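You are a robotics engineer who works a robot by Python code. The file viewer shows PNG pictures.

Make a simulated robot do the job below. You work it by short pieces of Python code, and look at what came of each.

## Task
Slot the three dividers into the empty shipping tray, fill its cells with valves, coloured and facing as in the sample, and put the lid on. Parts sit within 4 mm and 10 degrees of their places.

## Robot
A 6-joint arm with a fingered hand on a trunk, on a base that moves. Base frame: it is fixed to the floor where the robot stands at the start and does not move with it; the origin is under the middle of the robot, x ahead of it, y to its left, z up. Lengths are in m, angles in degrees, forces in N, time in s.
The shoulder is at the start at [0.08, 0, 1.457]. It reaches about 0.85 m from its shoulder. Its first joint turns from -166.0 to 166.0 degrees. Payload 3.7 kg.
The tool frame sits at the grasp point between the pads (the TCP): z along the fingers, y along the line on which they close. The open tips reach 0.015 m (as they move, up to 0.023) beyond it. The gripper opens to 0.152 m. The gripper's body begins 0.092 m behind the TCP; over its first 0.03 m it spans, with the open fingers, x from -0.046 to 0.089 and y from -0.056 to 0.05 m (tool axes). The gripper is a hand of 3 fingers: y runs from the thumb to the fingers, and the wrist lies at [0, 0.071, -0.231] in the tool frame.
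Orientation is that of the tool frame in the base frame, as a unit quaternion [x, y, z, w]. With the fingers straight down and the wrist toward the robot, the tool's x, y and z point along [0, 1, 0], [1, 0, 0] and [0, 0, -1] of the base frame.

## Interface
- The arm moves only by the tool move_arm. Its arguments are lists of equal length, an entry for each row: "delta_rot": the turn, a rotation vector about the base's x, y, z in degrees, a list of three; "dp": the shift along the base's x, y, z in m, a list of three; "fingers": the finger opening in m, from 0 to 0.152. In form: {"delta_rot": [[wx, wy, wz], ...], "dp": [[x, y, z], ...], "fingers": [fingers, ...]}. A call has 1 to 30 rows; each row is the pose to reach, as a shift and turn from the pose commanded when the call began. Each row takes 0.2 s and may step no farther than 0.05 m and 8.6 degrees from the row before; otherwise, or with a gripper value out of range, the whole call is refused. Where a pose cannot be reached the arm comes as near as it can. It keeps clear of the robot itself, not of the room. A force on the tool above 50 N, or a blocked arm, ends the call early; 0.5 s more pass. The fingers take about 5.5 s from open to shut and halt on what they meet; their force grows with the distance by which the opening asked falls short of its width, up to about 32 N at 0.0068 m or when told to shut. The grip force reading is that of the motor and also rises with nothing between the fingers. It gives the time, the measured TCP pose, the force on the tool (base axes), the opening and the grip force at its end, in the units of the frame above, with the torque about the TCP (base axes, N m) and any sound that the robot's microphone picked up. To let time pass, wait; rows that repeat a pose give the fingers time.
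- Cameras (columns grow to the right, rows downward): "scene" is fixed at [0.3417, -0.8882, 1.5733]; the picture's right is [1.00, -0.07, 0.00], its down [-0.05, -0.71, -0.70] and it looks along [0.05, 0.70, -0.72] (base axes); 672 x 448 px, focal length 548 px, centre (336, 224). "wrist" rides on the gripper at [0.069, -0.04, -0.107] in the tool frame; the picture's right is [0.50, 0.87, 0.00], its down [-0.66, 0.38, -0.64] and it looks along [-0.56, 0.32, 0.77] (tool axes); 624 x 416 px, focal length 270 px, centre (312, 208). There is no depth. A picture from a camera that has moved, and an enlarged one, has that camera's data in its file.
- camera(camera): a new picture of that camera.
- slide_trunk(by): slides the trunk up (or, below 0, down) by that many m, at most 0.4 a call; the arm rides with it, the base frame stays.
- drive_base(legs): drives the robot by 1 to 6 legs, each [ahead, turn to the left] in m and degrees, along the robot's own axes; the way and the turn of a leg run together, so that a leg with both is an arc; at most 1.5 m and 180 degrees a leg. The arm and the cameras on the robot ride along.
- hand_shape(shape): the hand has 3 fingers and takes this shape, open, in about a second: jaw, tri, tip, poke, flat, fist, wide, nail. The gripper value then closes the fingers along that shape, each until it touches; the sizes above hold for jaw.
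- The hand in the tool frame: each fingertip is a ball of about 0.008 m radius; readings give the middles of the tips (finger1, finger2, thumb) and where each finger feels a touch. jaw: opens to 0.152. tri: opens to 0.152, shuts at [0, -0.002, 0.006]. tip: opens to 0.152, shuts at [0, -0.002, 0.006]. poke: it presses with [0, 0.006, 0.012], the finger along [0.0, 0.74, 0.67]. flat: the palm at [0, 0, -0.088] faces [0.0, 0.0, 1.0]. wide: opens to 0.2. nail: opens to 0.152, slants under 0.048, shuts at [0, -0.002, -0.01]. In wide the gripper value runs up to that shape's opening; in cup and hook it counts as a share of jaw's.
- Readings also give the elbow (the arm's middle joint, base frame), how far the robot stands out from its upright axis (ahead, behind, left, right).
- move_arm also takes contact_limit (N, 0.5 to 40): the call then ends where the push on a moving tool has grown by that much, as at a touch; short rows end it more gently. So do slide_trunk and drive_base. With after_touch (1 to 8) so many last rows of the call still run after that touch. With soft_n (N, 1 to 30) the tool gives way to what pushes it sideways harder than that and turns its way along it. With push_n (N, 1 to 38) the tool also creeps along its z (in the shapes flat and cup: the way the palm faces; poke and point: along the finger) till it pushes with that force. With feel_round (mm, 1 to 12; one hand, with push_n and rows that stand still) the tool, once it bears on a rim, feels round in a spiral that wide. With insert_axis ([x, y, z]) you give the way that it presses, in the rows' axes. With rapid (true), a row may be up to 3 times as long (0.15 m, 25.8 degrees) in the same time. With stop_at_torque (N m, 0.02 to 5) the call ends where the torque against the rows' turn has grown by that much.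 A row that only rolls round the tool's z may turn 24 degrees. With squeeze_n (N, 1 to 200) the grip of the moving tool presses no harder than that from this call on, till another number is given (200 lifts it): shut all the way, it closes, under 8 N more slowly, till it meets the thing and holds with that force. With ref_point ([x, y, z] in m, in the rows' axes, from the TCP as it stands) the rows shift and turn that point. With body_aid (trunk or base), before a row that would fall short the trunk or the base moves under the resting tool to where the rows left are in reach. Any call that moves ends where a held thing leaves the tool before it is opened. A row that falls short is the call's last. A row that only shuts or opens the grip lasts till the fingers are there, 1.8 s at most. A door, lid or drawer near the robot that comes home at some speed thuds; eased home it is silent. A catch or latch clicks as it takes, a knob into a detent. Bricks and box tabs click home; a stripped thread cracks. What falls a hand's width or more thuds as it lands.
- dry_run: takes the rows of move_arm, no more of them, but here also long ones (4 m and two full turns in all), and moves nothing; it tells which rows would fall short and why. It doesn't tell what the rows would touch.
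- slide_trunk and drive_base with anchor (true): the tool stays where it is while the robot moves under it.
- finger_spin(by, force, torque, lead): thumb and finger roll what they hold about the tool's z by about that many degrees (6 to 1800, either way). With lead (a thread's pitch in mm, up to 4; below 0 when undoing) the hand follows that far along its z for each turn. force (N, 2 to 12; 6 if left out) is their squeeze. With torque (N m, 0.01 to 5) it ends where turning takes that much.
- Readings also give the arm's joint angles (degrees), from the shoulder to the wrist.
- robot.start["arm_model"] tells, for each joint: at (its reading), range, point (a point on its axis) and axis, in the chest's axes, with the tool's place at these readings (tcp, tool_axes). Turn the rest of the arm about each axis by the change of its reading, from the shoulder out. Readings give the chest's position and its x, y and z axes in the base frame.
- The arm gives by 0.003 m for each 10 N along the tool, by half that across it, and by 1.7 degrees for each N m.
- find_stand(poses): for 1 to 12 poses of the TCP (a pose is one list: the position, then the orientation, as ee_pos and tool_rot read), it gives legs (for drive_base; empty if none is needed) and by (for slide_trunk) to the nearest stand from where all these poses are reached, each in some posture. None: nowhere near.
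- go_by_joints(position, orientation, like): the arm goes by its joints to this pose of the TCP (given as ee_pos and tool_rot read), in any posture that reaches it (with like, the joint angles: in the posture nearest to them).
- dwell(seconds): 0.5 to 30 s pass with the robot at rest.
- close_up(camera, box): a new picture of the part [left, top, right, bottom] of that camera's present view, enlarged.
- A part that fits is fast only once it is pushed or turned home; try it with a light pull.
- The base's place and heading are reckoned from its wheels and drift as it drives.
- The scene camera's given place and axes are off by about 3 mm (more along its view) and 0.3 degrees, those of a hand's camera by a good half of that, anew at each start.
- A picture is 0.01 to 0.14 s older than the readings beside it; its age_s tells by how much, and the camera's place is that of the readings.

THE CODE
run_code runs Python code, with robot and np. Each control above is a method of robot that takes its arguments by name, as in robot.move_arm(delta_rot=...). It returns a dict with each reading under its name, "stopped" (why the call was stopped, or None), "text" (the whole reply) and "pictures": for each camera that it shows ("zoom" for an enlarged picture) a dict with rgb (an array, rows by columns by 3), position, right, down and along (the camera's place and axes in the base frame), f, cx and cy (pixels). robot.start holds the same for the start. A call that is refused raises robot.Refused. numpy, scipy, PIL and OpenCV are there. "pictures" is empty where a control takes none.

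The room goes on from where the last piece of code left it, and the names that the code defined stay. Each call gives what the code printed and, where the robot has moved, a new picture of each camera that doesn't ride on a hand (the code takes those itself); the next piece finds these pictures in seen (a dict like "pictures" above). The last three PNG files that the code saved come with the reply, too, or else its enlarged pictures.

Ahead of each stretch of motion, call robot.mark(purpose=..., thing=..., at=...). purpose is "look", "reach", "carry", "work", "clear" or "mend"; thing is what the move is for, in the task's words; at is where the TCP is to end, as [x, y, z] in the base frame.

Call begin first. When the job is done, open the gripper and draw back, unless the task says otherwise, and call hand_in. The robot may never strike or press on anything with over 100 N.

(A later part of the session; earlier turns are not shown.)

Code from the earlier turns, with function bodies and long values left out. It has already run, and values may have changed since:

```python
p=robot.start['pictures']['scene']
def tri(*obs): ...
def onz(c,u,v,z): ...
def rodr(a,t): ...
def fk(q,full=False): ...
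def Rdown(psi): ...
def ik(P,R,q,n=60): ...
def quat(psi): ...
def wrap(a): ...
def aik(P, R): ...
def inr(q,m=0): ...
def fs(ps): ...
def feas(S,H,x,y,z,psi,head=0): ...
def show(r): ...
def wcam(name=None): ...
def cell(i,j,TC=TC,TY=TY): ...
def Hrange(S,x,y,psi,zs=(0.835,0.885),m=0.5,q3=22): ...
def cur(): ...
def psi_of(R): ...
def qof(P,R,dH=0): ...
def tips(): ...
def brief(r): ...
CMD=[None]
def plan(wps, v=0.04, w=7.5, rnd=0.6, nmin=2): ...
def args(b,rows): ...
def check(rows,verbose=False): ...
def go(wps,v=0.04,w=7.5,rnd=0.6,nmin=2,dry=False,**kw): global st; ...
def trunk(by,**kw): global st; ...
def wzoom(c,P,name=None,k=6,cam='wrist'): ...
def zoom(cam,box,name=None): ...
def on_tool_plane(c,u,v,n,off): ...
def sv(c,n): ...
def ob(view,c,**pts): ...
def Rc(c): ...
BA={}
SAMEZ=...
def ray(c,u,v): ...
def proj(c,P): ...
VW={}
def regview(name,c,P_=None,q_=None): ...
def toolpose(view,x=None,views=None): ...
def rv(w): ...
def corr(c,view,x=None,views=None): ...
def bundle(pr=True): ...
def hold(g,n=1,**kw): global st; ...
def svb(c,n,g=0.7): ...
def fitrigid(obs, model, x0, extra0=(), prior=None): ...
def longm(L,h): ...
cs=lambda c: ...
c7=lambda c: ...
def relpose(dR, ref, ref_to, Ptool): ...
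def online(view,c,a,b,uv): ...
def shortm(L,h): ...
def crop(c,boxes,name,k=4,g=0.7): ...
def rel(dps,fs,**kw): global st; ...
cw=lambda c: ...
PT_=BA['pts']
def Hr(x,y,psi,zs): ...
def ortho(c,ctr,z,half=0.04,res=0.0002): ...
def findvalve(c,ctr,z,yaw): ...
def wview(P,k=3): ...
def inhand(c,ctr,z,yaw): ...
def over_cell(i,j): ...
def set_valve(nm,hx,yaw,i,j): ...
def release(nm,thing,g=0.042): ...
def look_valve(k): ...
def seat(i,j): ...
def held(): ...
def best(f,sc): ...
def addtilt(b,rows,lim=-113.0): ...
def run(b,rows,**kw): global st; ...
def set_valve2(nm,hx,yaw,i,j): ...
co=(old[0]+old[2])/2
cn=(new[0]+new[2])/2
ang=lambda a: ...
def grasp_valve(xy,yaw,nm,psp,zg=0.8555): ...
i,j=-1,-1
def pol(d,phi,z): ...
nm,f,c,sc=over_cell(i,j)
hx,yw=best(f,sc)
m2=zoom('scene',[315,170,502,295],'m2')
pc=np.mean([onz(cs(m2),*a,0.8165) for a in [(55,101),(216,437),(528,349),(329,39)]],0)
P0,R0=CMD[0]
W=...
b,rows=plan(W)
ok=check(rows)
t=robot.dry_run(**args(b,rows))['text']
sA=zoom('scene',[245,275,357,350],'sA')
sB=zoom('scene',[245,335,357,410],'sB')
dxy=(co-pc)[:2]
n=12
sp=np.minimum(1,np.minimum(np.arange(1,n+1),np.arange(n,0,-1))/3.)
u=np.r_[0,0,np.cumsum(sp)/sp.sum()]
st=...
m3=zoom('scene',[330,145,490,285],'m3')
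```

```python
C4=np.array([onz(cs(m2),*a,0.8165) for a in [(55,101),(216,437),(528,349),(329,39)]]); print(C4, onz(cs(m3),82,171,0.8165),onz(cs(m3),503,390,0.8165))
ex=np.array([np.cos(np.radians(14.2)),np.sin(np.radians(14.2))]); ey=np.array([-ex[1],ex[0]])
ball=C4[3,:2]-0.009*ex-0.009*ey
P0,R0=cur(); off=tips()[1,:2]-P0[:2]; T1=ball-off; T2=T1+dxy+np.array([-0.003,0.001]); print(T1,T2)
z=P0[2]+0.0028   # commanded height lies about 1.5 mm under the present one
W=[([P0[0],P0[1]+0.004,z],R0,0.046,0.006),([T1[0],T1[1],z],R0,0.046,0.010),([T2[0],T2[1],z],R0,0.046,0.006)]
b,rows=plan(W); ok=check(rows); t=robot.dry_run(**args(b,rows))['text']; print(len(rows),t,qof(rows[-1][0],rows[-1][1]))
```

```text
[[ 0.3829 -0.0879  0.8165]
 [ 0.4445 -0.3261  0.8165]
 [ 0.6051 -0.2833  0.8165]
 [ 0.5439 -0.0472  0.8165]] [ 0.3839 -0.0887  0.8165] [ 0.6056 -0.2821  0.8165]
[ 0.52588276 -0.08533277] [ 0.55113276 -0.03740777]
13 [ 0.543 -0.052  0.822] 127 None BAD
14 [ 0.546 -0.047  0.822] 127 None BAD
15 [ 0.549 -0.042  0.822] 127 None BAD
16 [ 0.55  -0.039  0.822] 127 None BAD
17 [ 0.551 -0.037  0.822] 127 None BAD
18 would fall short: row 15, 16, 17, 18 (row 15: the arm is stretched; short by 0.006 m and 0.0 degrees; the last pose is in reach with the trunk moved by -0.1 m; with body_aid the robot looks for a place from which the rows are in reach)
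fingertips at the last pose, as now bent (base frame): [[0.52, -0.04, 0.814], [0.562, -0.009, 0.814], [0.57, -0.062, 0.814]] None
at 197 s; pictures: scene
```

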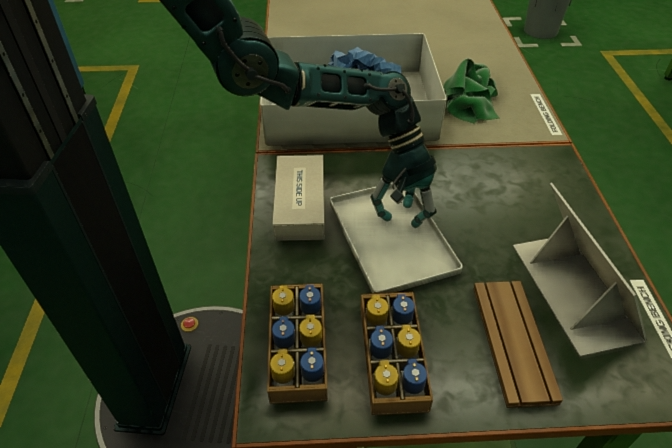

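```python
T1=C4[3,:2]-0.038*(ex+ey); T2=T1+dxy; z=P0[2]+0.0032; print(T1,T2)
W=[([P0[0]-0.001,P0[1]+0.003,z],R0,0.046,0.005),([T1[0],T1[1],z],178,0.046,0.010),([T2[0],T2[1],z],180,0.046,0.006)]
b,rows=plan(W); ok=check(rows); t=robot.dry_run(**args(b,rows))['text']; print(len(rows),t,qof(rows[-1][0],rows[-1][1]))
assert ok and t.startswith('every')
robot.mark(purpose='mend',thing='valve pan',at=[T2[0],T2[1],z])
go(W,contact_limit=15)
m4=zoom('scene',[330,145,490,285],'m4')
```

```text
[ 0.51638276 -0.0933606 ] [ 0.54463276 -0.0464356 ]
19 every row is in reach
fingertips at the last pose, as now bent (base frame): [[0.528, -0.073, 0.815], [0.529, -0.02, 0.815], [0.575, -0.046, 0.815]] [ -31.20026903   20.65878321   50.76357723  -24.49875456  -36.17833518
 -142.30125181]
t 202.4 stop None P [ 0.5437 -0.0462  0.8204] psi -179.68 tilt [0.08 0.08] F [-0.6, -0.6, 1.0] T [-0.02, -0.02, -0.01] w 0.0455 gf 0.1 H 1.4767
  q [-31.2, 20.5, 0.0, 50.6, -24.4, -35.6, -142.5] tips [[0.0266, 0.0165, 0.0071], [-0.0277, 0.0154, 0.0058], [0.0006, -0.0321, 0.0065]] {'touch': [None, None, [-0.002, -0.0423, 0.003]], "joints allow a turn about the tool's z of": [50.0, -10.0]}
at 202 s; pictures: scene, m4.png
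```

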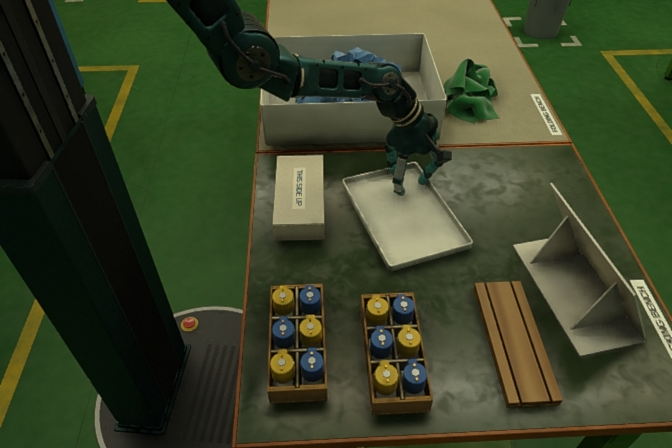

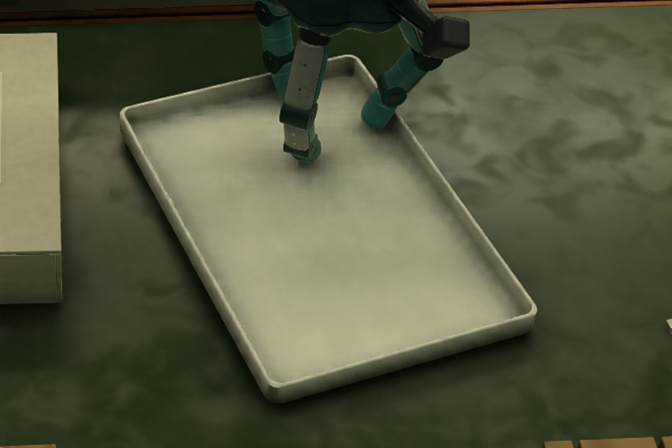

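```python
pn=np.mean([onz(cs(m4),*a,0.8165) for a in [(122,111),(273,387),(535,311),(355,57)]],0); print('pan off',(pn-co).round(4))
LC=np.mean([PT_[n] for n in ('lFL','lFR','lNL','lNR')],0); d=PT_['lFL']+PT_['lFR']-PT_['lNL']-PT_['lNR']; LY=np.degrees(np.arctan2(d[1],d[0]))-90; print(LC,LY,{n:PT_[n].round(4) for n in PT_ if n[0]=='l'})
lx=np.array([np.cos(np.radians(LY)),np.sin(np.radians(LY))]); TL=LC[:2]+0.0197*lx
robot.mark(purpose='reach',thing='lid',at=[TL[0],TL[1],0.838])
P0,R0=CMD[0]
W=[(P0+[-0.003,-0.004,0.025],R0,0.046,0.014),([0.50,-0.056,0.885],168,0.152,0.02),([TL[0],TL[1],0.885],120+LY,0.152,0.016),([TL[0],TL[1],0.874],120+LY,0.152,0.01)]
b,rows=plan(W); ok=check(rows); t=robot.dry_run(**args(b,rows))['text']; print(len(rows),t)
assert ok and t.startswith('every')
go(W)
wl=wcam('wl'); regview('wl',wl); sl=zoom('scene',[225,130,395,250],'sl'); print(tips(),VW['wl'][0])
```

```text
pan off [0.0034 0.0089 0.0005]
[ 0.32289091 -0.08359275  0.84508846] -2.4640155279147535 {'lFL': array([0.2797, 0.0173, 0.8451]), 'lFR': array([0.3746, 0.0134, 0.8451]), 'lNL': array([ 0.2713, -0.1803,  0.8451]), 'lNLb': array([ 0.2725, -0.1808,  0.801 ]), 'lNR': array([ 0.3659, -0.1848,  0.8451]), 'lNRb': array([ 0.3653, -0.1848,  0.801 ])}
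18 every row is in reach
fingertips at the last pose, as now bent (base frame): [[0.311, -0.082, 0.865], [0.359, -0.057, 0.866], [0.357, -0.112, 0.865]]
t 206.3 stop None P [ 0.3423 -0.0829  0.871 ] psi 117.88 tilt [0.22 0.06] F [0.1, 0.2, 0.4] T [-0.01, 0.02, -0.01] w 0.1521 gf 0.1 H 1.4757
  q [-50.4, -6.0, 0.0, 96.9, -39.3, -99.4, -79.9] tips [[0.0734, 0.0418, 0.0058], [-0.0729, 0.0425, 0.0059], [-0.0001, -0.0851, 0.0072]] {"joints allow a turn about the tool's z of": [30.0, -80.0]}
[[ 0.2579 -0.0803  0.8649]
 [ 0.3869 -0.0112  0.8653]
 [ 0.3822 -0.1581  0.8639]] [ 0.34329263 -0.08298312  0.87157104]
at 206 s; pictures: scene, wl.png, sl.png
```

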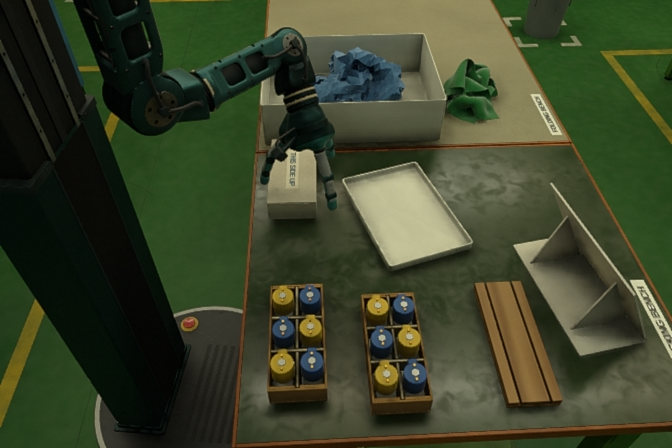

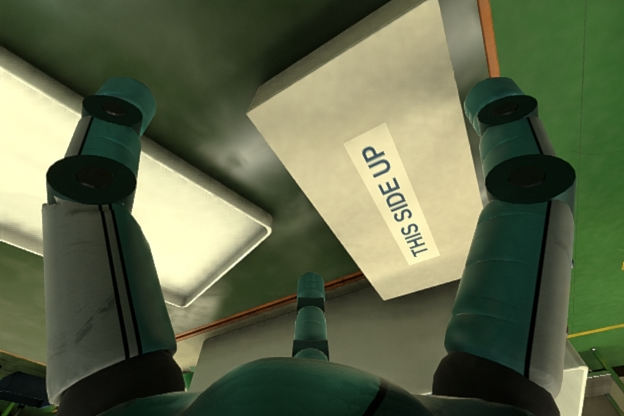

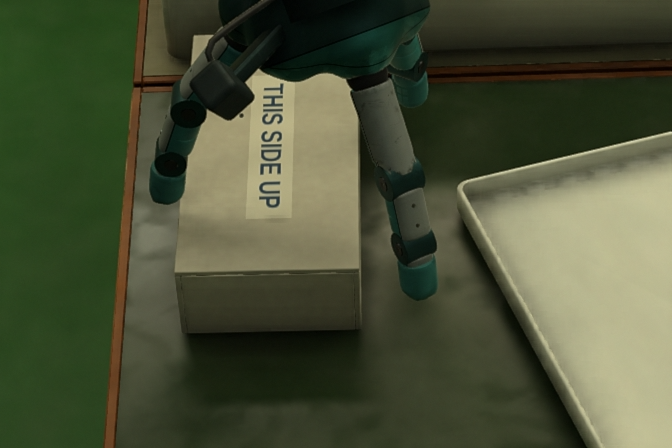

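```python
sl2=zoom('scene',[230,135,365,225]); wla=zoom('wrist',[210,60,366,164]); wlb=zoom('wrist',[330,230,486,334]); svb(sl2,'sl2'); svb(wla,'wla',0.9); svb(wlb,'wlb',1)
```

```text
at 206 s; pictures: sl2.png, wla.png, wlb.png
```

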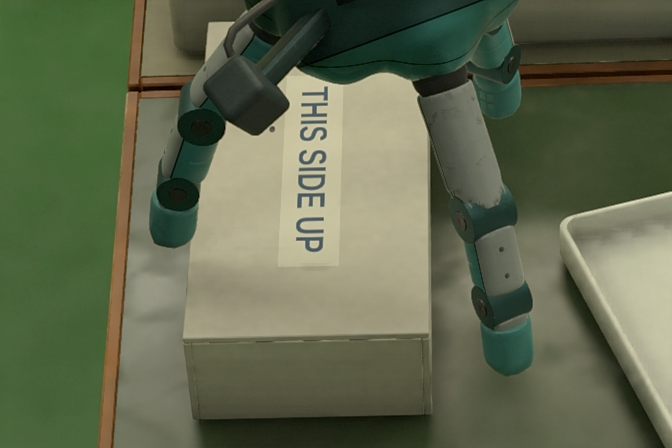

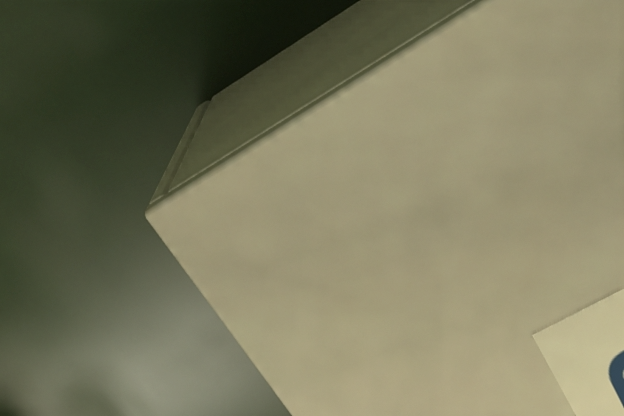

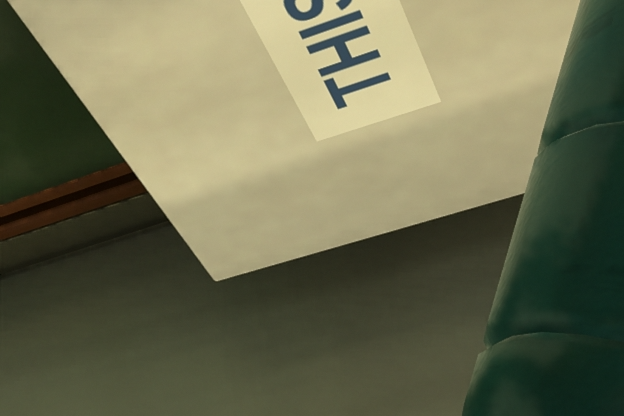

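```python
def lidm(a,b,h,la,lb):
    d={}
    for n,sy in (('N',-1),('F',1)):
        for m_,sx in (('L',-1),('R',1)):
            d[n+m_]=(sx*a,sy*b,0); d[n+m_+'b']=(sx*a,sy*b,-h); d['l'+n+m_]=(sx*la,sy*lb,0.0002)
    return d
cw=lambda c:corr(c,'wl')
xl,XL=fitrigid([(cs(sl2),'NL',(183,337)),(cs(sl2),'NR',(431,332)),(cs(sl2),'FL',(208,22)),(cs(sl2),'NLb',(192,420)),(cs(sl2),'NRb',(432,414)),(cs(sl2),'lNL',(278,267)),(cs(sl2),'lNR',(339,265)),
 (cw(wla),'NR',(145,214)),(cw(wla),'NRb',(199,104)),(cw(wla),'lNR',(533,334)),(cw(wlb),'FR',(216,282)),(cw(wlb),'lFR',(318,141)),(cw(wlb),'lFL',(441,101)),(cw(wlb),('FR','FL'),(524,193))],lidm,[0.31,-0.03,0.845,0,0,-0.04],[0.0474,0.099,0.044,0.012,0.06])
LC=xl[:3]; LY=np.degrees(xl[5]); lx=np.array([np.cos(xl[5]),np.sin(xl[5])]); TL=LC[:2]+0.0197*lx; print(TL)
for z in (0.838,0.872,0.89,0.913): print(z,qof([TL[0],TL[1],z],Rdown(120+LY)))
print('bin near wall bottom',onz(cs(p),300,142,0.801),'top',[onz(cs(p),262,105,z) for z in (0.88,0.9,0.92)])
```

```text
fit [ 0.3112 -0.0254  0.8451] [-0.1   0.08 -2.37] [0.0473 0.099  0.0453 0.012  0.0602] res [ 0.  -0.2 -1.2 -0.1  1.5  0.   1.3 -0.2  0.6  1.   0.5 -0.4  0.7  0.4
 -0.5 -0.2 -0.3  0.8  1.2 -0.4 -0.7 -1.2 -0.3 -0.4  1.6  0.3 -0.8]
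[ 0.33087625 -0.0262441 ]
0.838 [-60.23585506   0.79730407  82.29131124 -36.60464025 -99.51820728
 -67.08750086]
0.872 [ -60.23585506   -0.30458257   91.06003298  -37.63846916 -105.63498255
  -71.82606186]
0.89 [ -60.23585506   -0.56543629   95.27292441  -38.3918339  -108.74912273
  -74.37354377]
0.913 [ -60.23585506   -0.59405185  100.29625641  -39.57941557 -112.63271655
  -77.73191645]
bin near wall bottom [0.3273 0.1198 0.801 ] top [array([0.2479, 0.1556, 0.88  ]), array([0.2505, 0.1254, 0.9   ]), array([0.2531, 0.0951, 0.92  ])]
at 206 s; pictures: none, as the robot has not moved
```

```python
robot.mark(purpose='reach',thing='lid',at=[TL[0],TL[1],0.838])
Pt,Rt=VW['wl']; A,RA=relpose(Rdown(120+LY)@Rt.T,Pt,[TL[0],TL[1],0.868],Pt)
go([(A,RA,0.152)],v=0.016)
wl2=wcam('wl2'); regview('wl2',wl2); sl3=zoom('scene',[230,135,365,225],'sl3')
print('tips across lid',((tips()[:,:2]-LC[:2])@lx).round(4),VW['wl2'][0], proj(corr(wl2,'wl2'),XL['FR']), proj(corr(wl2,'wl2'),XL['NR']),proj(corr(wl2,'wl2'),XL['lNR']))
```

```text
t 207.9 stop None P [ 0.3315 -0.0259  0.869 ] psi 118.02 tilt [0.11 0.03] F [0.3, -0.4, 0.3] T [0.0, -0.02, 0.02] w 0.1521 gf 0.0 H 1.4757
  q [-60.3, -0.3, 0.0, 90.1, -37.6, -104.7, -71.3] tips [[0.0734, 0.0418, 0.0058], [-0.0729, 0.0425, 0.0059], [-0.0001, -0.0851, 0.0072]] {"joints allow a turn about the tool's z of": [20.0, -90.0]}
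tips across lid [-0.0641  0.0617  0.0635] [ 0.33164784 -0.02597715  0.8688868 ] [343.22155985 274.77812046] [125.57184537   9.43085885] [258.10718006  56.25426631]
at 208 s; pictures: scene, wl2.png, sl3.png
```

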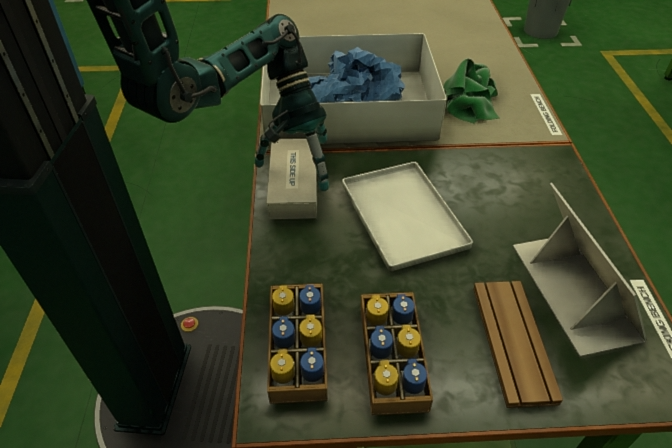

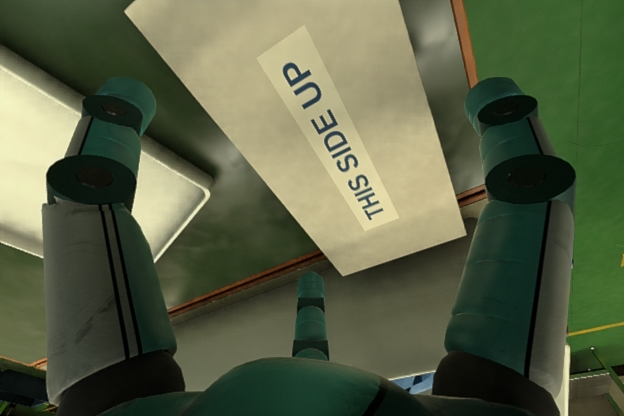

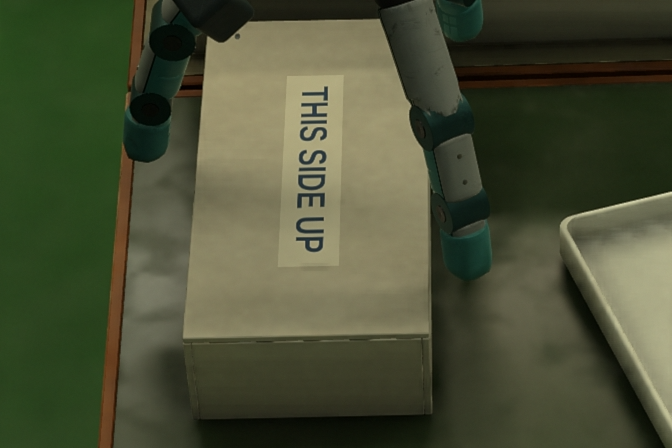

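```python
go([(A+[0,0,-0.030],RA,0.152)],v=0.006,contact_limit=4)
assert not st['stopped']
hold(0.10,2,squeeze_n=15)
wl3=wcam('wl3'); regview('wl3',wl3); sl4=zoom('scene',[230,135,365,225],'sl4')
print('tips across lid',((tips()[:,:2]-LC[:2])@lx).round(4),tips()[:,2],VW['wl3'][0])
```

```text
t 209.8 stop None P [ 0.3308 -0.0269  0.8379] psi 117.29 tilt [-0.03  0.11] F [0.0, 0.6, -0.7] T [0.02, 0.01, 0.01] w 0.1521 gf 0.1 H 1.4757
  q [-60.1, 0.8, 0.0, 82.3, -36.6, -99.5, -67.0] tips [[0.0734, 0.0418, 0.0058], [-0.0729, 0.0425, 0.0059], [-0.0001, -0.0851, 0.0072]] {"joints allow a turn about the tool's z of": [40.0, -90.0]}
t 211.7 stop None P [ 0.3311 -0.0269  0.8382] psi 117.29 tilt [0.11 0.03] F [0.4, -0.5, 0.8] T [-0.01, -0.04, -0.03] w 0.1199 gf 15.1 H 1.4757
  q [-60.1, 0.8, 0.0, 82.4, -36.6, -99.6, -67.0] tips [[0.063, 0.0371, 0.006], [-0.0544, 0.0313, 0.0075], [-0.0004, -0.0611, 0.0066]] {'mean force': [0.14, -0.05, 0.19], 'touch': [[0.0598, 0.0354, 0.0064], [-0.0499, 0.035, 0.0074], [0.0044, -0.0587, 0.005]], "joints allow a turn about the tool's z of": [40.0, -90.0]}
tips across lid [-0.0532  0.0517  0.0506] [0.8321 0.8308 0.8316] [ 0.3315976  -0.02693995  0.83893155]
at 212 s; pictures: scene, wl3.png, sl4.png
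```

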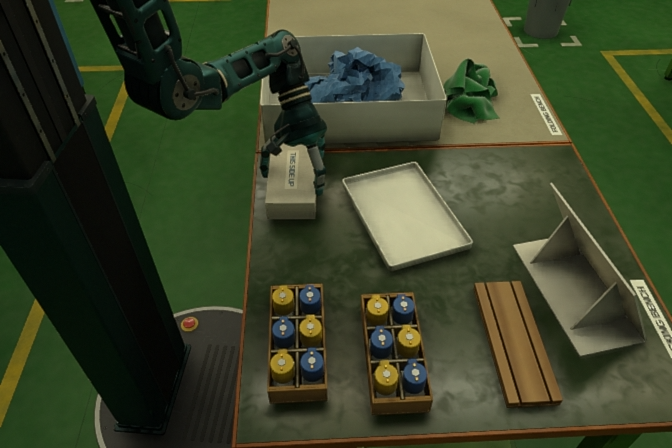

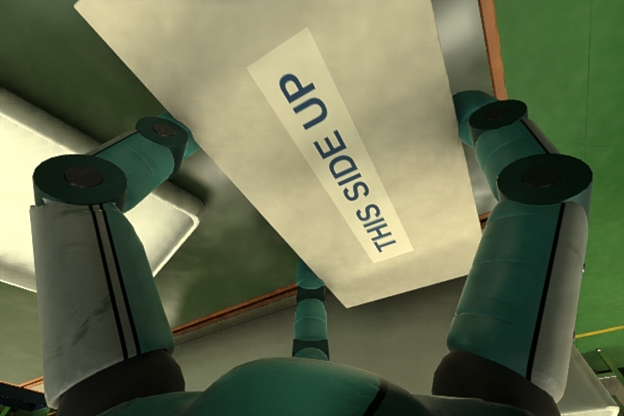

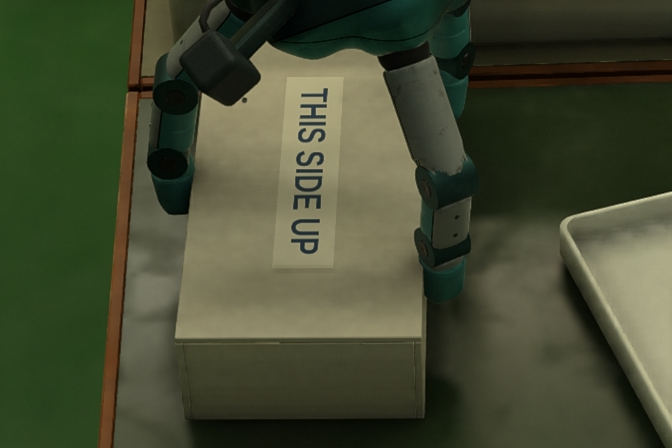

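```python
P0,R0=CMD[0]
robot.mark(purpose='carry',thing='lid',at=[0.3318,-0.4140,0.856])
W=[(P0+[0,0,0.04],R0,0.10,0.012),(P0+[0,-0.08,0.078],118,0.10,0.025),([0.3322,-0.4135,0.913],120.0,0.10,0.028)]
b,rows=plan(W); ok=check(rows); t=robot.dry_run(**args(b,rows))['text']; print(len(rows),t)
assert ok and t.startswith('every')
go(W)
wl4=wcam('wl4'); regview('wl4',wl4); sl5=zoom('scene',[240,325,360,405]); svb(sl5,'sl5'); wl4a=zoom('wrist',[320,220,476,324],'wl4a'); wl4b=zoom('wrist',[210,0,366,104]); wl4c=zoom('wrist',[60,0,216,104]); wl4d=zoom('wrist',[380,0,536,104]); print(VW['wl4'][0])
```

```text
20 every row is in reach
fingertips at the last pose, as now bent (base frame): [[0.258, -0.413, 0.905], [0.363, -0.358, 0.904], [0.363, -0.466, 0.904]]
t 216.2 stop None P [ 0.3322 -0.4132  0.9108] psi 120.27 tilt [0.05 0.25] F [-0.1, -1.0, -0.7] T [-0.01, -0.04, -0.01] w 0.1169 gf 15.1 H 1.4757
  q [31.9, -9.5, 0.0, 108.9, -13.6, -61.8, -158.5] tips [[0.065, 0.0378, 0.0061], [-0.0528, 0.0311, 0.007], [0.0003, -0.0605, 0.0068]] {'touch': [[0.0613, 0.0353, 0.0069], [-0.0482, 0.0337, 0.0062], [0.004, -0.058, 0.0053]], "joints allow a turn about the tool's z of": [90.0, -10.0]}
[ 0.33324347 -0.41295512  0.91112292]
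at 216 s; pictures: scene, wl4.png, sl5.png, wl4a.png
```

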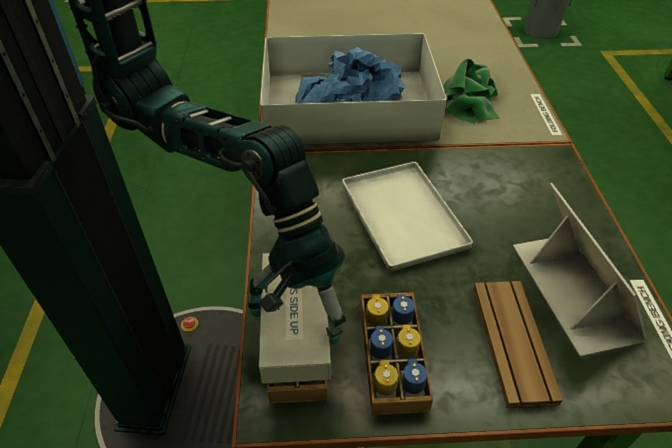

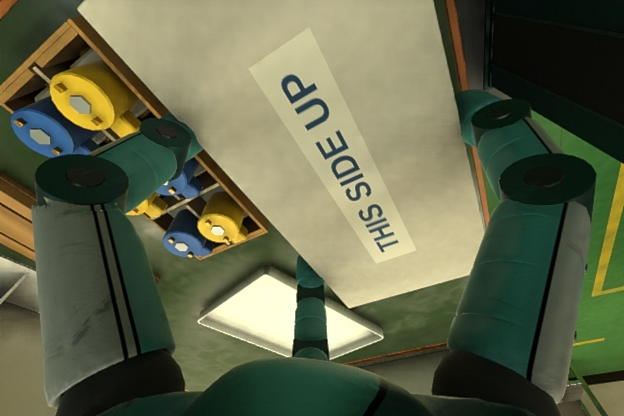

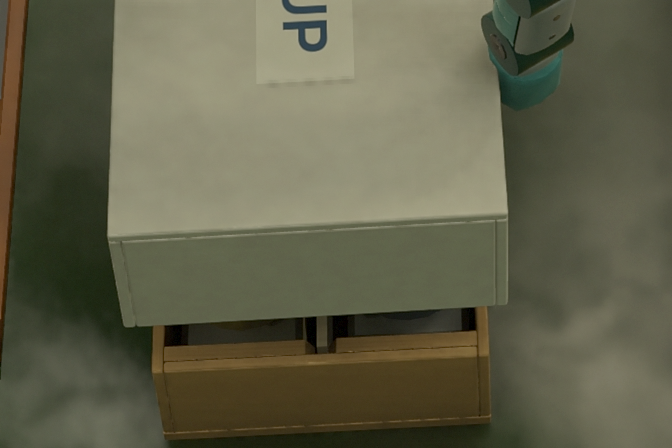

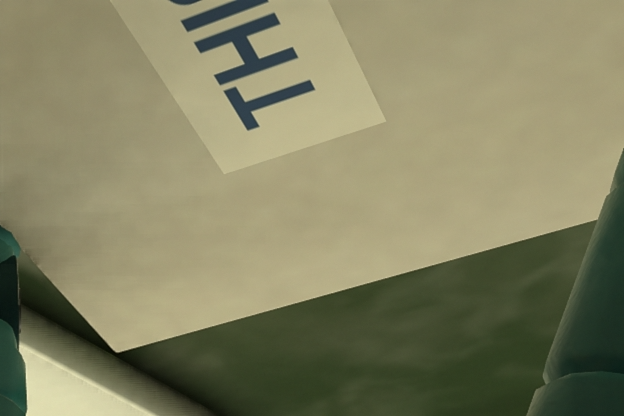

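```python
sv(wl4b,'wl4b');sv(wl4c,'wl4c');sv(wl4d,'wl4d')
```

```text
at 216 s; pictures: wl4b.png, wl4c.png, wl4d.png
```

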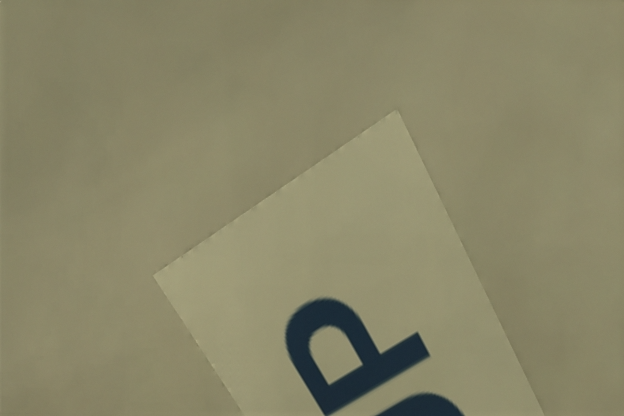

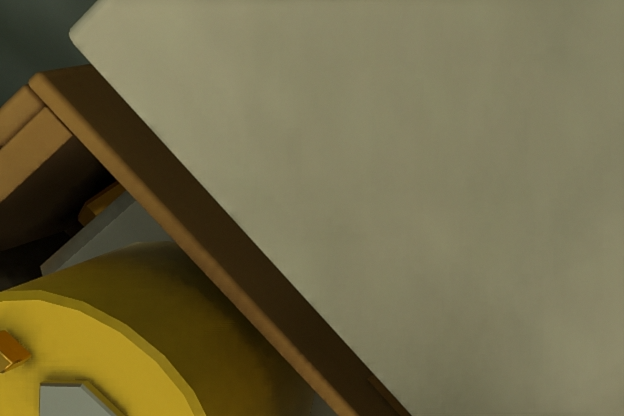

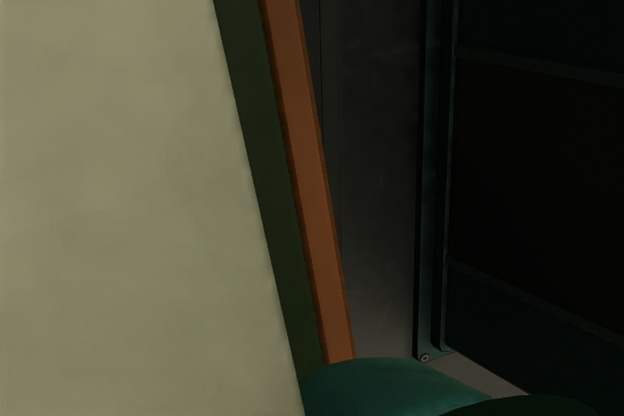

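```python
sl6=zoom('scene',[240,240,360,320]); svb(sl6,'sl6'); wl4e=zoom('wrist',[0,60,156,164],'wl4e'); wl4f=zoom('wrist',[130,170,286,274],'wl4f')
```

```text
at 216 s; pictures: sl6.png, wl4e.png, wl4f.png
```

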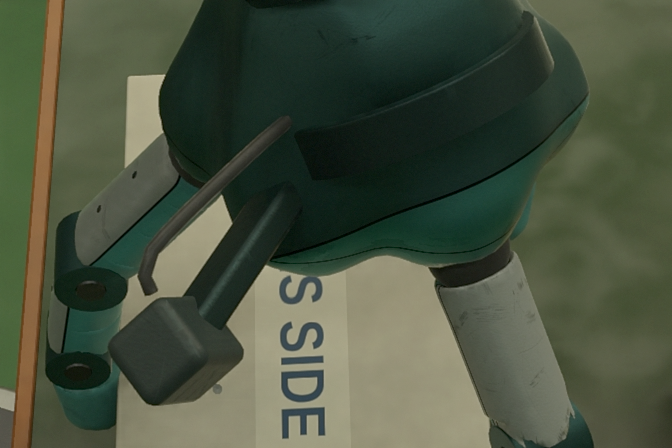

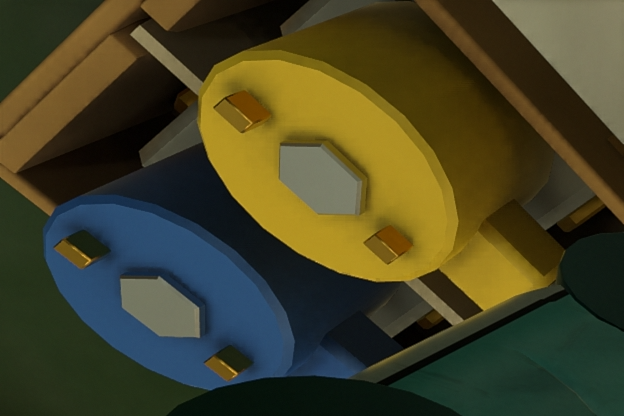

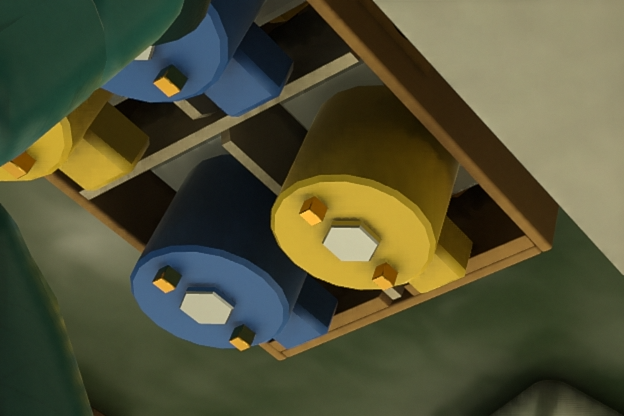

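```python
ob('wl4',wl4e,hNL=(320,179),hNR=(160,307)); ob('wl4',wl4f,hFL=(350,243),hFR=(206,308),sFL=(551,250),sFR=(279,361))
ob('S',sA,xFL=(155,66),xFR=(463,52)); ob('S',sB,xNL=(134,337),xNR=(493,318),xNLb=(147,409),xNRb=(495,391))
SAMEZ[0]+=['xFL','xFR','xNL','xNR']; SAMEZ[1]+=['xNLb','xNRb']
bundle(('x',)); PT_=BA['pts']
TC3=np.mean([PT_[n] for n in ('xFL','xFR','xNL','xNR','viFL','viFR','viNL','viNR')],0); d=PT_['xFL']+PT_['xFR']-PT_['xNL']-PT_['xNR']; TY3=np.degrees(np.arctan2(d[1],d[0]))-90; print(TC3,TY3,onz(cs(sl5),151,373,0.8377),onz(cs(sl5),490,355,0.8377))
cw=lambda c:corr(c,'wl4')
LD=xl[6:].copy()
x,X=fitrigid([(cs(sl5),'NL',(107,236)),(cs(sl5),'NR',(508,213)),(cs(sl6),'FL',(127,75)),(cs(sl5),'NLb',(123,327)),(cs(sl5),'NRb',(508,304)),(cs(sl5),'lNL',(256,84)),(cs(sl5),'lNR',(354,79)),
 (cw(wl4c),'NR',(66,35)),(cw(wl4b),'lNR',(153,275)),(cw(wl4b),'lNL',(397,109)),(cw(wl4a),'FR',(116,353)),(cw(wl4a),'lFR',(224,174)),(cw(wl4a),'lFL',(386,121)),(cw(wl4a),('FR','FL'),(598,219)),(cw(wl4d),('NL','FL'),(212,0)),(cw(wl4d),('NL','FL'),(305,416)),(cw(wl4c),('NR','FR'),(412,416))],lidm,[0.31,-0.413,0.918,0,0,-0.015],LD,prior=lambda x:(x[6:]-LD)/0.0004)
print({k:v.round(4) for k,v in X.items() if k[0]!='l'},toolpose('wl4')[0])
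```

```text
odo [-0.0029 -0.0004] -0.28 scene [ 0.0033  0.004  -0.0038] [-0.2   0.01  0.07] mount [ 0.001   0.0002 -0.0007] +- [0.0005 0.0005 0.0012] [0.12 0.01 0.06] rms 0.43
xFL [ 0.2691 -0.3173  0.8379]; xFR [ 0.3553 -0.3185  0.8379]; xNL [ 0.2662 -0.5067  0.8379]; xNLb [ 0.2661 -0.5071  0.8012]; xNR [ 0.3523 -0.508   0.8379]; xNRb [ 0.3524 -0.5085  0.8012]; sd [0.0005 0.0006 0.0014]
[ 0.31070852 -0.41259416  0.83793671] -0.8940139199604147 [ 0.2658 -0.5069  0.8377] [ 0.3526 -0.5081  0.8377]
fit [ 0.3103 -0.4136  0.9173] [ 0.23  0.47 -0.18] [0.0473 0.0991 0.0447 0.012  0.0602] res [ 0.1 -0.1 -0.9  0.2  0.3  0.3  0.9  0.5 -1.2  1.1 -0.   0.4  0.1  0.1
 -0.4  1.   0.4 -0.1  0.3 -0.4 -0.1  0.1 -0.1 -0.6 -0.2 -0.1 -0.9  0.3
 -0.3 -0.2 -0.2  0.4 -1.4 -0.   0.2]
{'NL': array([ 0.2628, -0.5126,  0.9173]), 'NLb': array([ 0.2624, -0.5124,  0.8725]), 'NR': array([ 0.3573, -0.5129,  0.9165]), 'NRb': array([ 0.3569, -0.5127,  0.8718]), 'FL': array([ 0.2634, -0.3143,  0.9181]), 'FLb': array([ 0.263 , -0.3142,  0.8733]), 'FR': array([ 0.3579, -0.3146,  0.9173]), 'FRb': array([ 0.3575, -0.3145,  0.8726])} [ 0.33287515 -0.41286303  0.91112962]
at 216 s; pictures: none, as the robot has not moved
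```

```python
dR=rodr([0,0,1],np.radians(TY3))@rv(x[3:6]).T; Pt=toolpose('wl4')[0]
A,RA=relpose(dR,x[:3],[TC3[0],TC3[1]-0.0001,0.8858],Pt); assert np.linalg.norm(A[:2]-CMD[0][0][:2])<0.004
go([(A+[0,0,0.022],RA,0.10),(A,RA,0.10)],v=0.005,contact_limit=3)
wl5=wcam(); regview('wl5',wl5); sl7=zoom('scene',[240,325,360,405]); sl8=zoom('scene',[240,240,360,320]); wl5a=zoom('wrist',[320,220,476,324],'wl5a'); wl5b=zoom('wrist',[210,0,366,104]); wl5c=zoom('wrist',[60,0,216,104]); svb(sl7,'sl7'); svb(sl8,'sl8'); print(VW['wl5'][0])
def lidpts(z): 
    Z=rodr([0,0,1],np.radians(TY3)); return {k:Z@np.array(v)+[TC3[0],TC3[1],z] for k,v in lidm(*x[6:]).items()}
E=lidpts(0.8858); print({k:proj(cs(sl7),E[k]).round(1) for k in ('NL','NR','NLb','NRb','lNL','lNR')},proj(cs(sl8),E['FL']).round(1))
```

```text
t 218.5 stop None P [ 0.3323 -0.4125  0.8795] psi 119.66 tilt [0.52 0.26] F [-0.1, -0.8, -0.6] T [-0.03, -0.02, 0.06] w 0.1168 gf 15.0 H 1.4757
  q [31.8, -9.6, 0.0, 102.1, -14.9, -54.9, -155.6] tips [[0.065, 0.0378, 0.0061], [-0.0528, 0.0311, 0.007], [0.0003, -0.0605, 0.0068]] {'touch': [[0.0614, 0.0351, 0.0055], [-0.0479, 0.0339, 0.0063], [0.0051, -0.0579, 0.0054]], "joints allow a turn about the tool's z of": [100.0, -10.0]}
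[ 0.33337069 -0.41205424  0.88048807]
{'NL': array([116.7, 295.8]), 'NR': array([504.3, 276.1]), 'NLb': array([134.1, 382.7]), 'NRb': array([505.7, 363.4]), 'lNL': array([262.6, 147.8]), 'lNR': array([357.8, 143.1])} [143.8 144.3]
at 219 s; pictures: scene, wl5a.png, sl7.png, sl8.png
```

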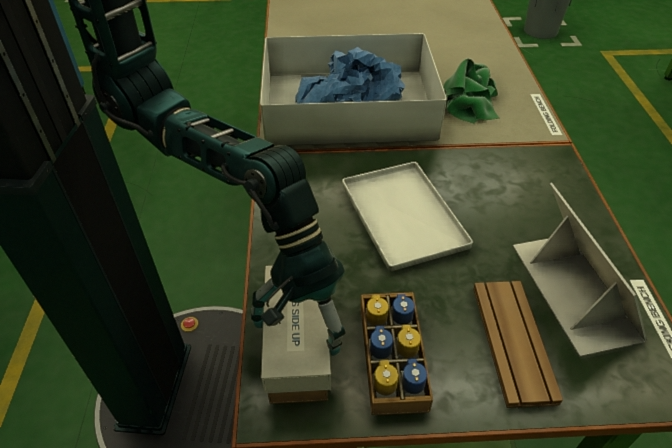

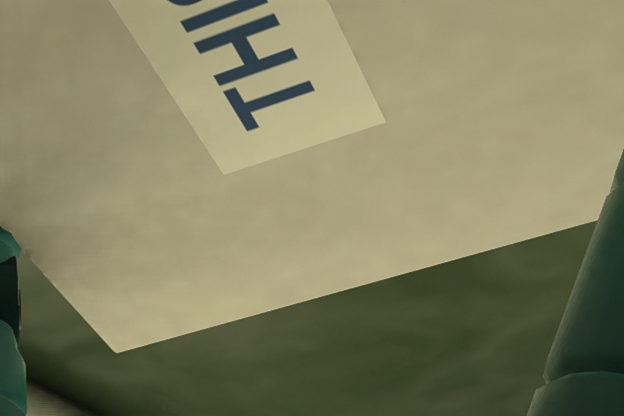

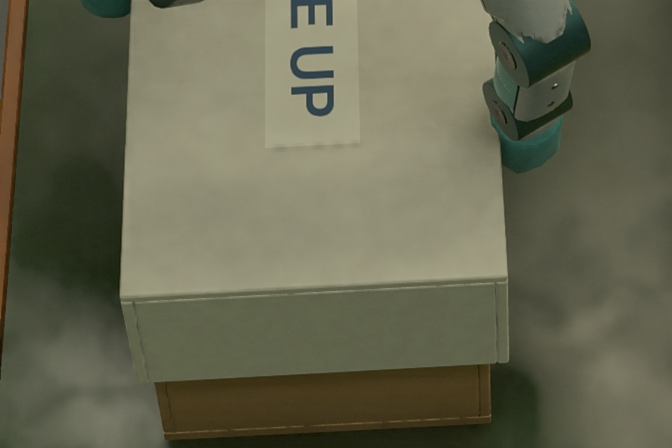

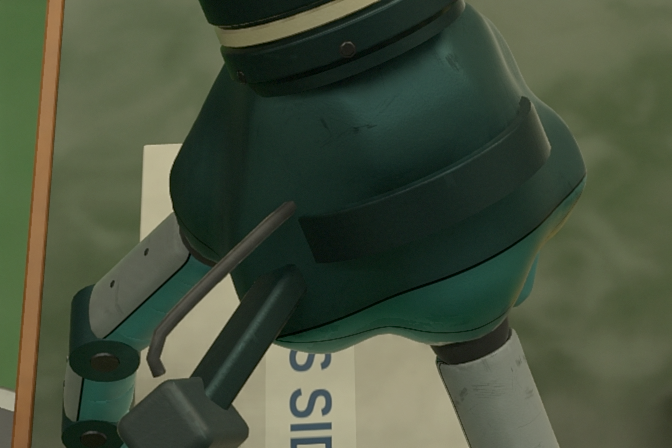

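```python
A2,RA2=relpose(rodr([0,0,1],np.radians(-0.3)),np.array([TC3[0]+0.00035,TC3[1],0.8858]),[TC3[0],TC3[1],0.8858],VW['wl5'][0])
go([(A2+[0,0,-0.001],RA2,0.10,0.001),(A2+[0,0,-0.030],RA2,0.10)],v=0.003,contact_limit=4)
wl6=wcam(); regview('wl6',wl6); sl9=zoom('scene',[240,335,360,415]); sl10=zoom('scene',[240,250,360,330]); svb(sl9,'sl9'); svb(sl10,'sl10'); wl6a=zoom('wrist',[320,220,476,324],'wl6a'); print(VW['wl6'][0])
zt_=VW['wl6'][0][2]+0.006
E=lidpts(zt_); print(zt_,{k:proj(cs(sl9),E[k]).round(1) for k in ('NL','NR','NLb','NRb','lNL','lNR')},proj(cs(sl10),E['FL']).round(1))
```

```text
t 221.4 stop stopped in row 12: the force on the tool changed by as much as was asked; the commanded pose now lies on the row's line, as far along as the tool got P [ 0.3323 -0.4121  0.8574] psi 119.32 tilt [ 0.5  -0.11] F [0.0, 0.5, 0.4] T [-0.02, -0.01, -0.01] w 0.1167 gf 15.4 H 1.4757
  q [31.7, -9.2, 0.0, 96.6, -16.4, -49.9, -153.4] tips [[0.065, 0.0378, 0.0061], [-0.0528, 0.0311, 0.007], [0.0003, -0.0605, 0.0068]] {'touch': [[0.0614, 0.0347, 0.006], [-0.0482, 0.0342, 0.0072], [0.005, -0.0573, 0.0052]], "joints allow a turn about the tool's z of": [120.0, -10.0], 'stopped in row 12': "the force on the tool changed by as much as was asked; the commanded pose now lies on the row's line, as far along as the tool got"}
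[ 0.33267135 -0.41192553  0.85757524]
0.8635752373617172 {'NL': array([125.5, 283.9]), 'NR': array([505. , 264.4]), 'NLb': array([142.2, 367.2]), 'NRb': array([506.3, 348.1]), 'lNL': array([268.2, 137.3]), 'lNR': array([361.4, 132.7])} [150.7 136.7]
at 221 s; pictures: scene, sl9.png, sl10.png, wl6a.png
```

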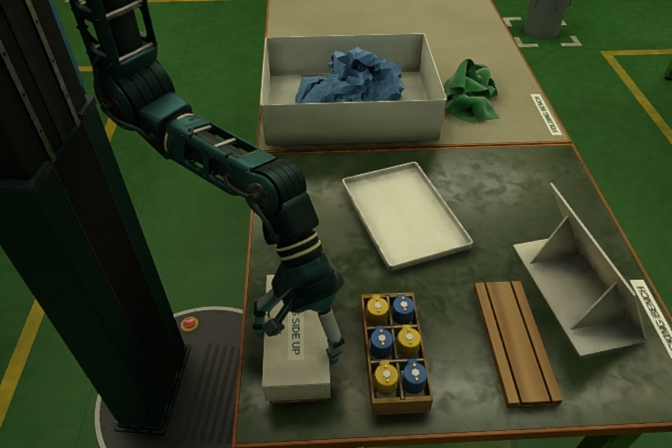

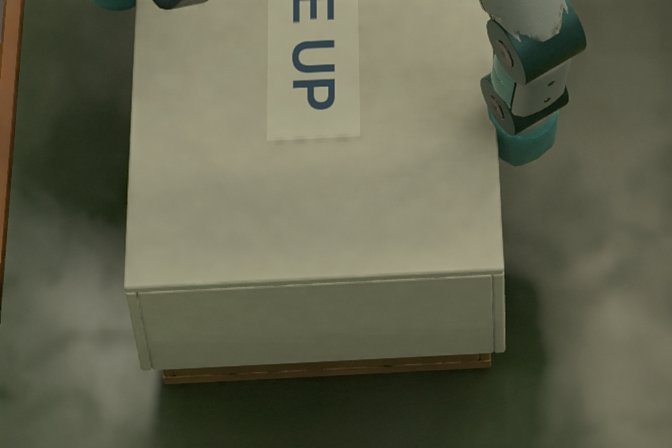

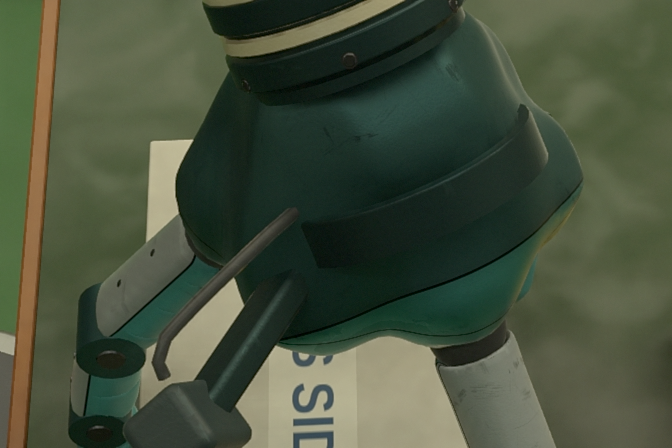

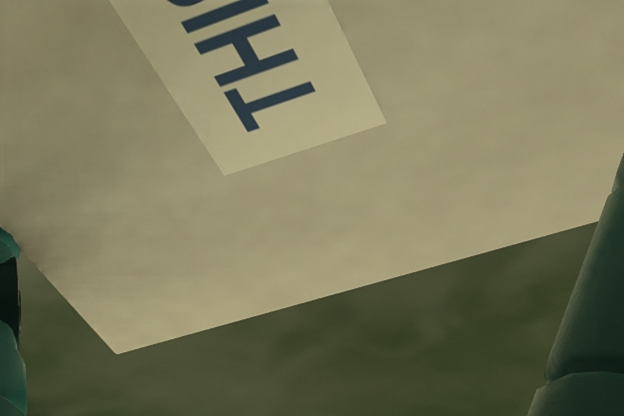

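```python
robot.mark(purpose='work',thing='lid',at=[0.3323,-0.4121,0.856])
st=robot.move_arm(dp=[[0,0,0]]*6,delta_rot=[[0,0,0]]*6,fingers=[0.10]*6,push_n=7); CMD[0]=None; brief(st)
sl11=zoom('scene',[240,335,360,415]); svb(sl11,'sl11'); sl12=zoom('scene',[240,250,360,330]); svb(sl12,'sl12')
```

```text
t 223.2 stop None P [ 0.3317 -0.4129  0.8554] psi 119.32 tilt [ 0.61 -0.08] F [-0.9, 0.2, 7.0] T [0.0, 0.08, -0.01] w 0.116 gf 15.7 H 1.4749
  q [31.7, -9.1, 0.0, 96.3, -16.7, -49.7, -153.2] tips [[0.0655, 0.0382, 0.0046], [-0.0526, 0.0315, 0.0063], [0.0003, -0.0605, 0.0068]] {'mean force': [-0.49, 0.68, 5.8], 'touch': [[0.0607, 0.035, 0.0053], [-0.0479, 0.0338, 0.0062], [0.005, -0.0576, 0.0051]], "joints allow a turn about the tool's z of": [120.0, -10.0]}
at 223 s; pictures: scene, sl11.png, sl12.png
```

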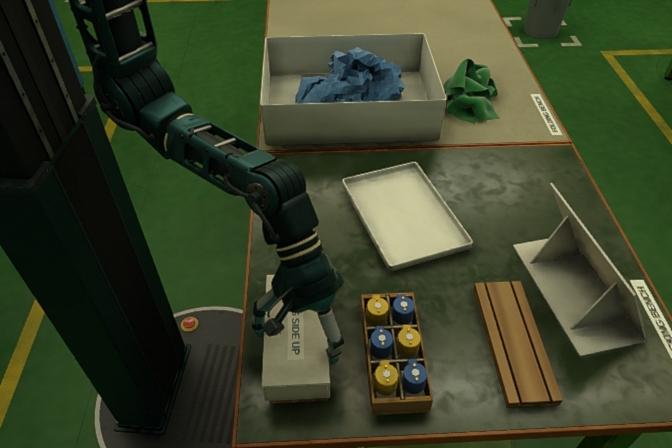

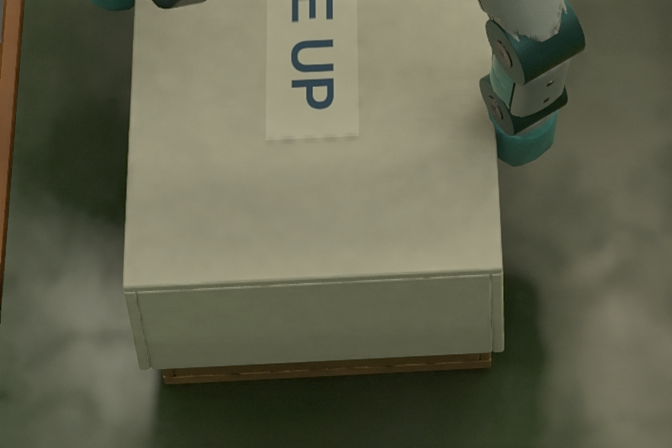

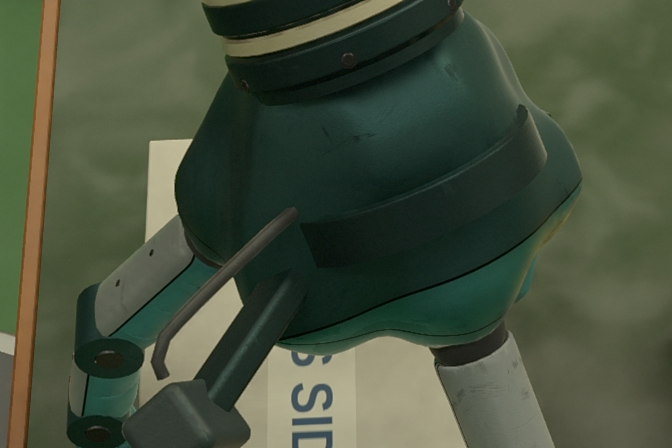

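```python
robot.mark(purpose='clear',thing='lid',at=[0.335,-0.35,0.99])
rel([[0,0,0.002],[0,0,0.002]],[0.10,0.152])
assert st['grip_width']>0.145 and not st.get('touch')
P0,R0=cur()
go([(P0+[0,0,0.045],R0,0.152,0.014),([0.335,-0.35,0.99],119.3,0.152,0.03)])
e1=zoom('scene',[240,335,360,415],'e1'); e2=zoom('scene',[240,255,360,335],'e2'); we=wcam('we'); regview('we',we)
```

```text
t 224.9 stop None P [ 0.3316 -0.4128  0.8557] psi 119.43 tilt [ 0.5  -0.11] F [0.8, 1.0, -0.7] T [-0.02, 0.02, -0.01] w 0.1514 gf 0.0 H 1.4757
  q [31.8, -9.2, 0.0, 96.5, -16.4, -49.9, -153.4] tips [[0.0743, 0.0419, 0.0055], [-0.0725, 0.0423, 0.0059], [0.0002, -0.0844, 0.0065]] {"joints allow a turn about the tool's z of": [120.0, -10.0]}
t 227.2 stop None P [ 0.3357 -0.351   0.9891] psi 119.18 tilt [0.33 0.09] F [-0.4, -0.4, -0.2] T [0.04, 0.01, -0.01] w 0.1514 gf 0.0 H 1.4757
  q [18.1, -12.8, 0.0, 128.9, -21.0, -81.6, -149.5] tips [[0.0743, 0.0419, 0.0055], [-0.0725, 0.0423, 0.0059], [0.0002, -0.0844, 0.0065]] {"joints allow a turn about the tool's z of": [50.0, -20.0]}
at 227 s; pictures: scene, e1.png, e2.png, we.png
```

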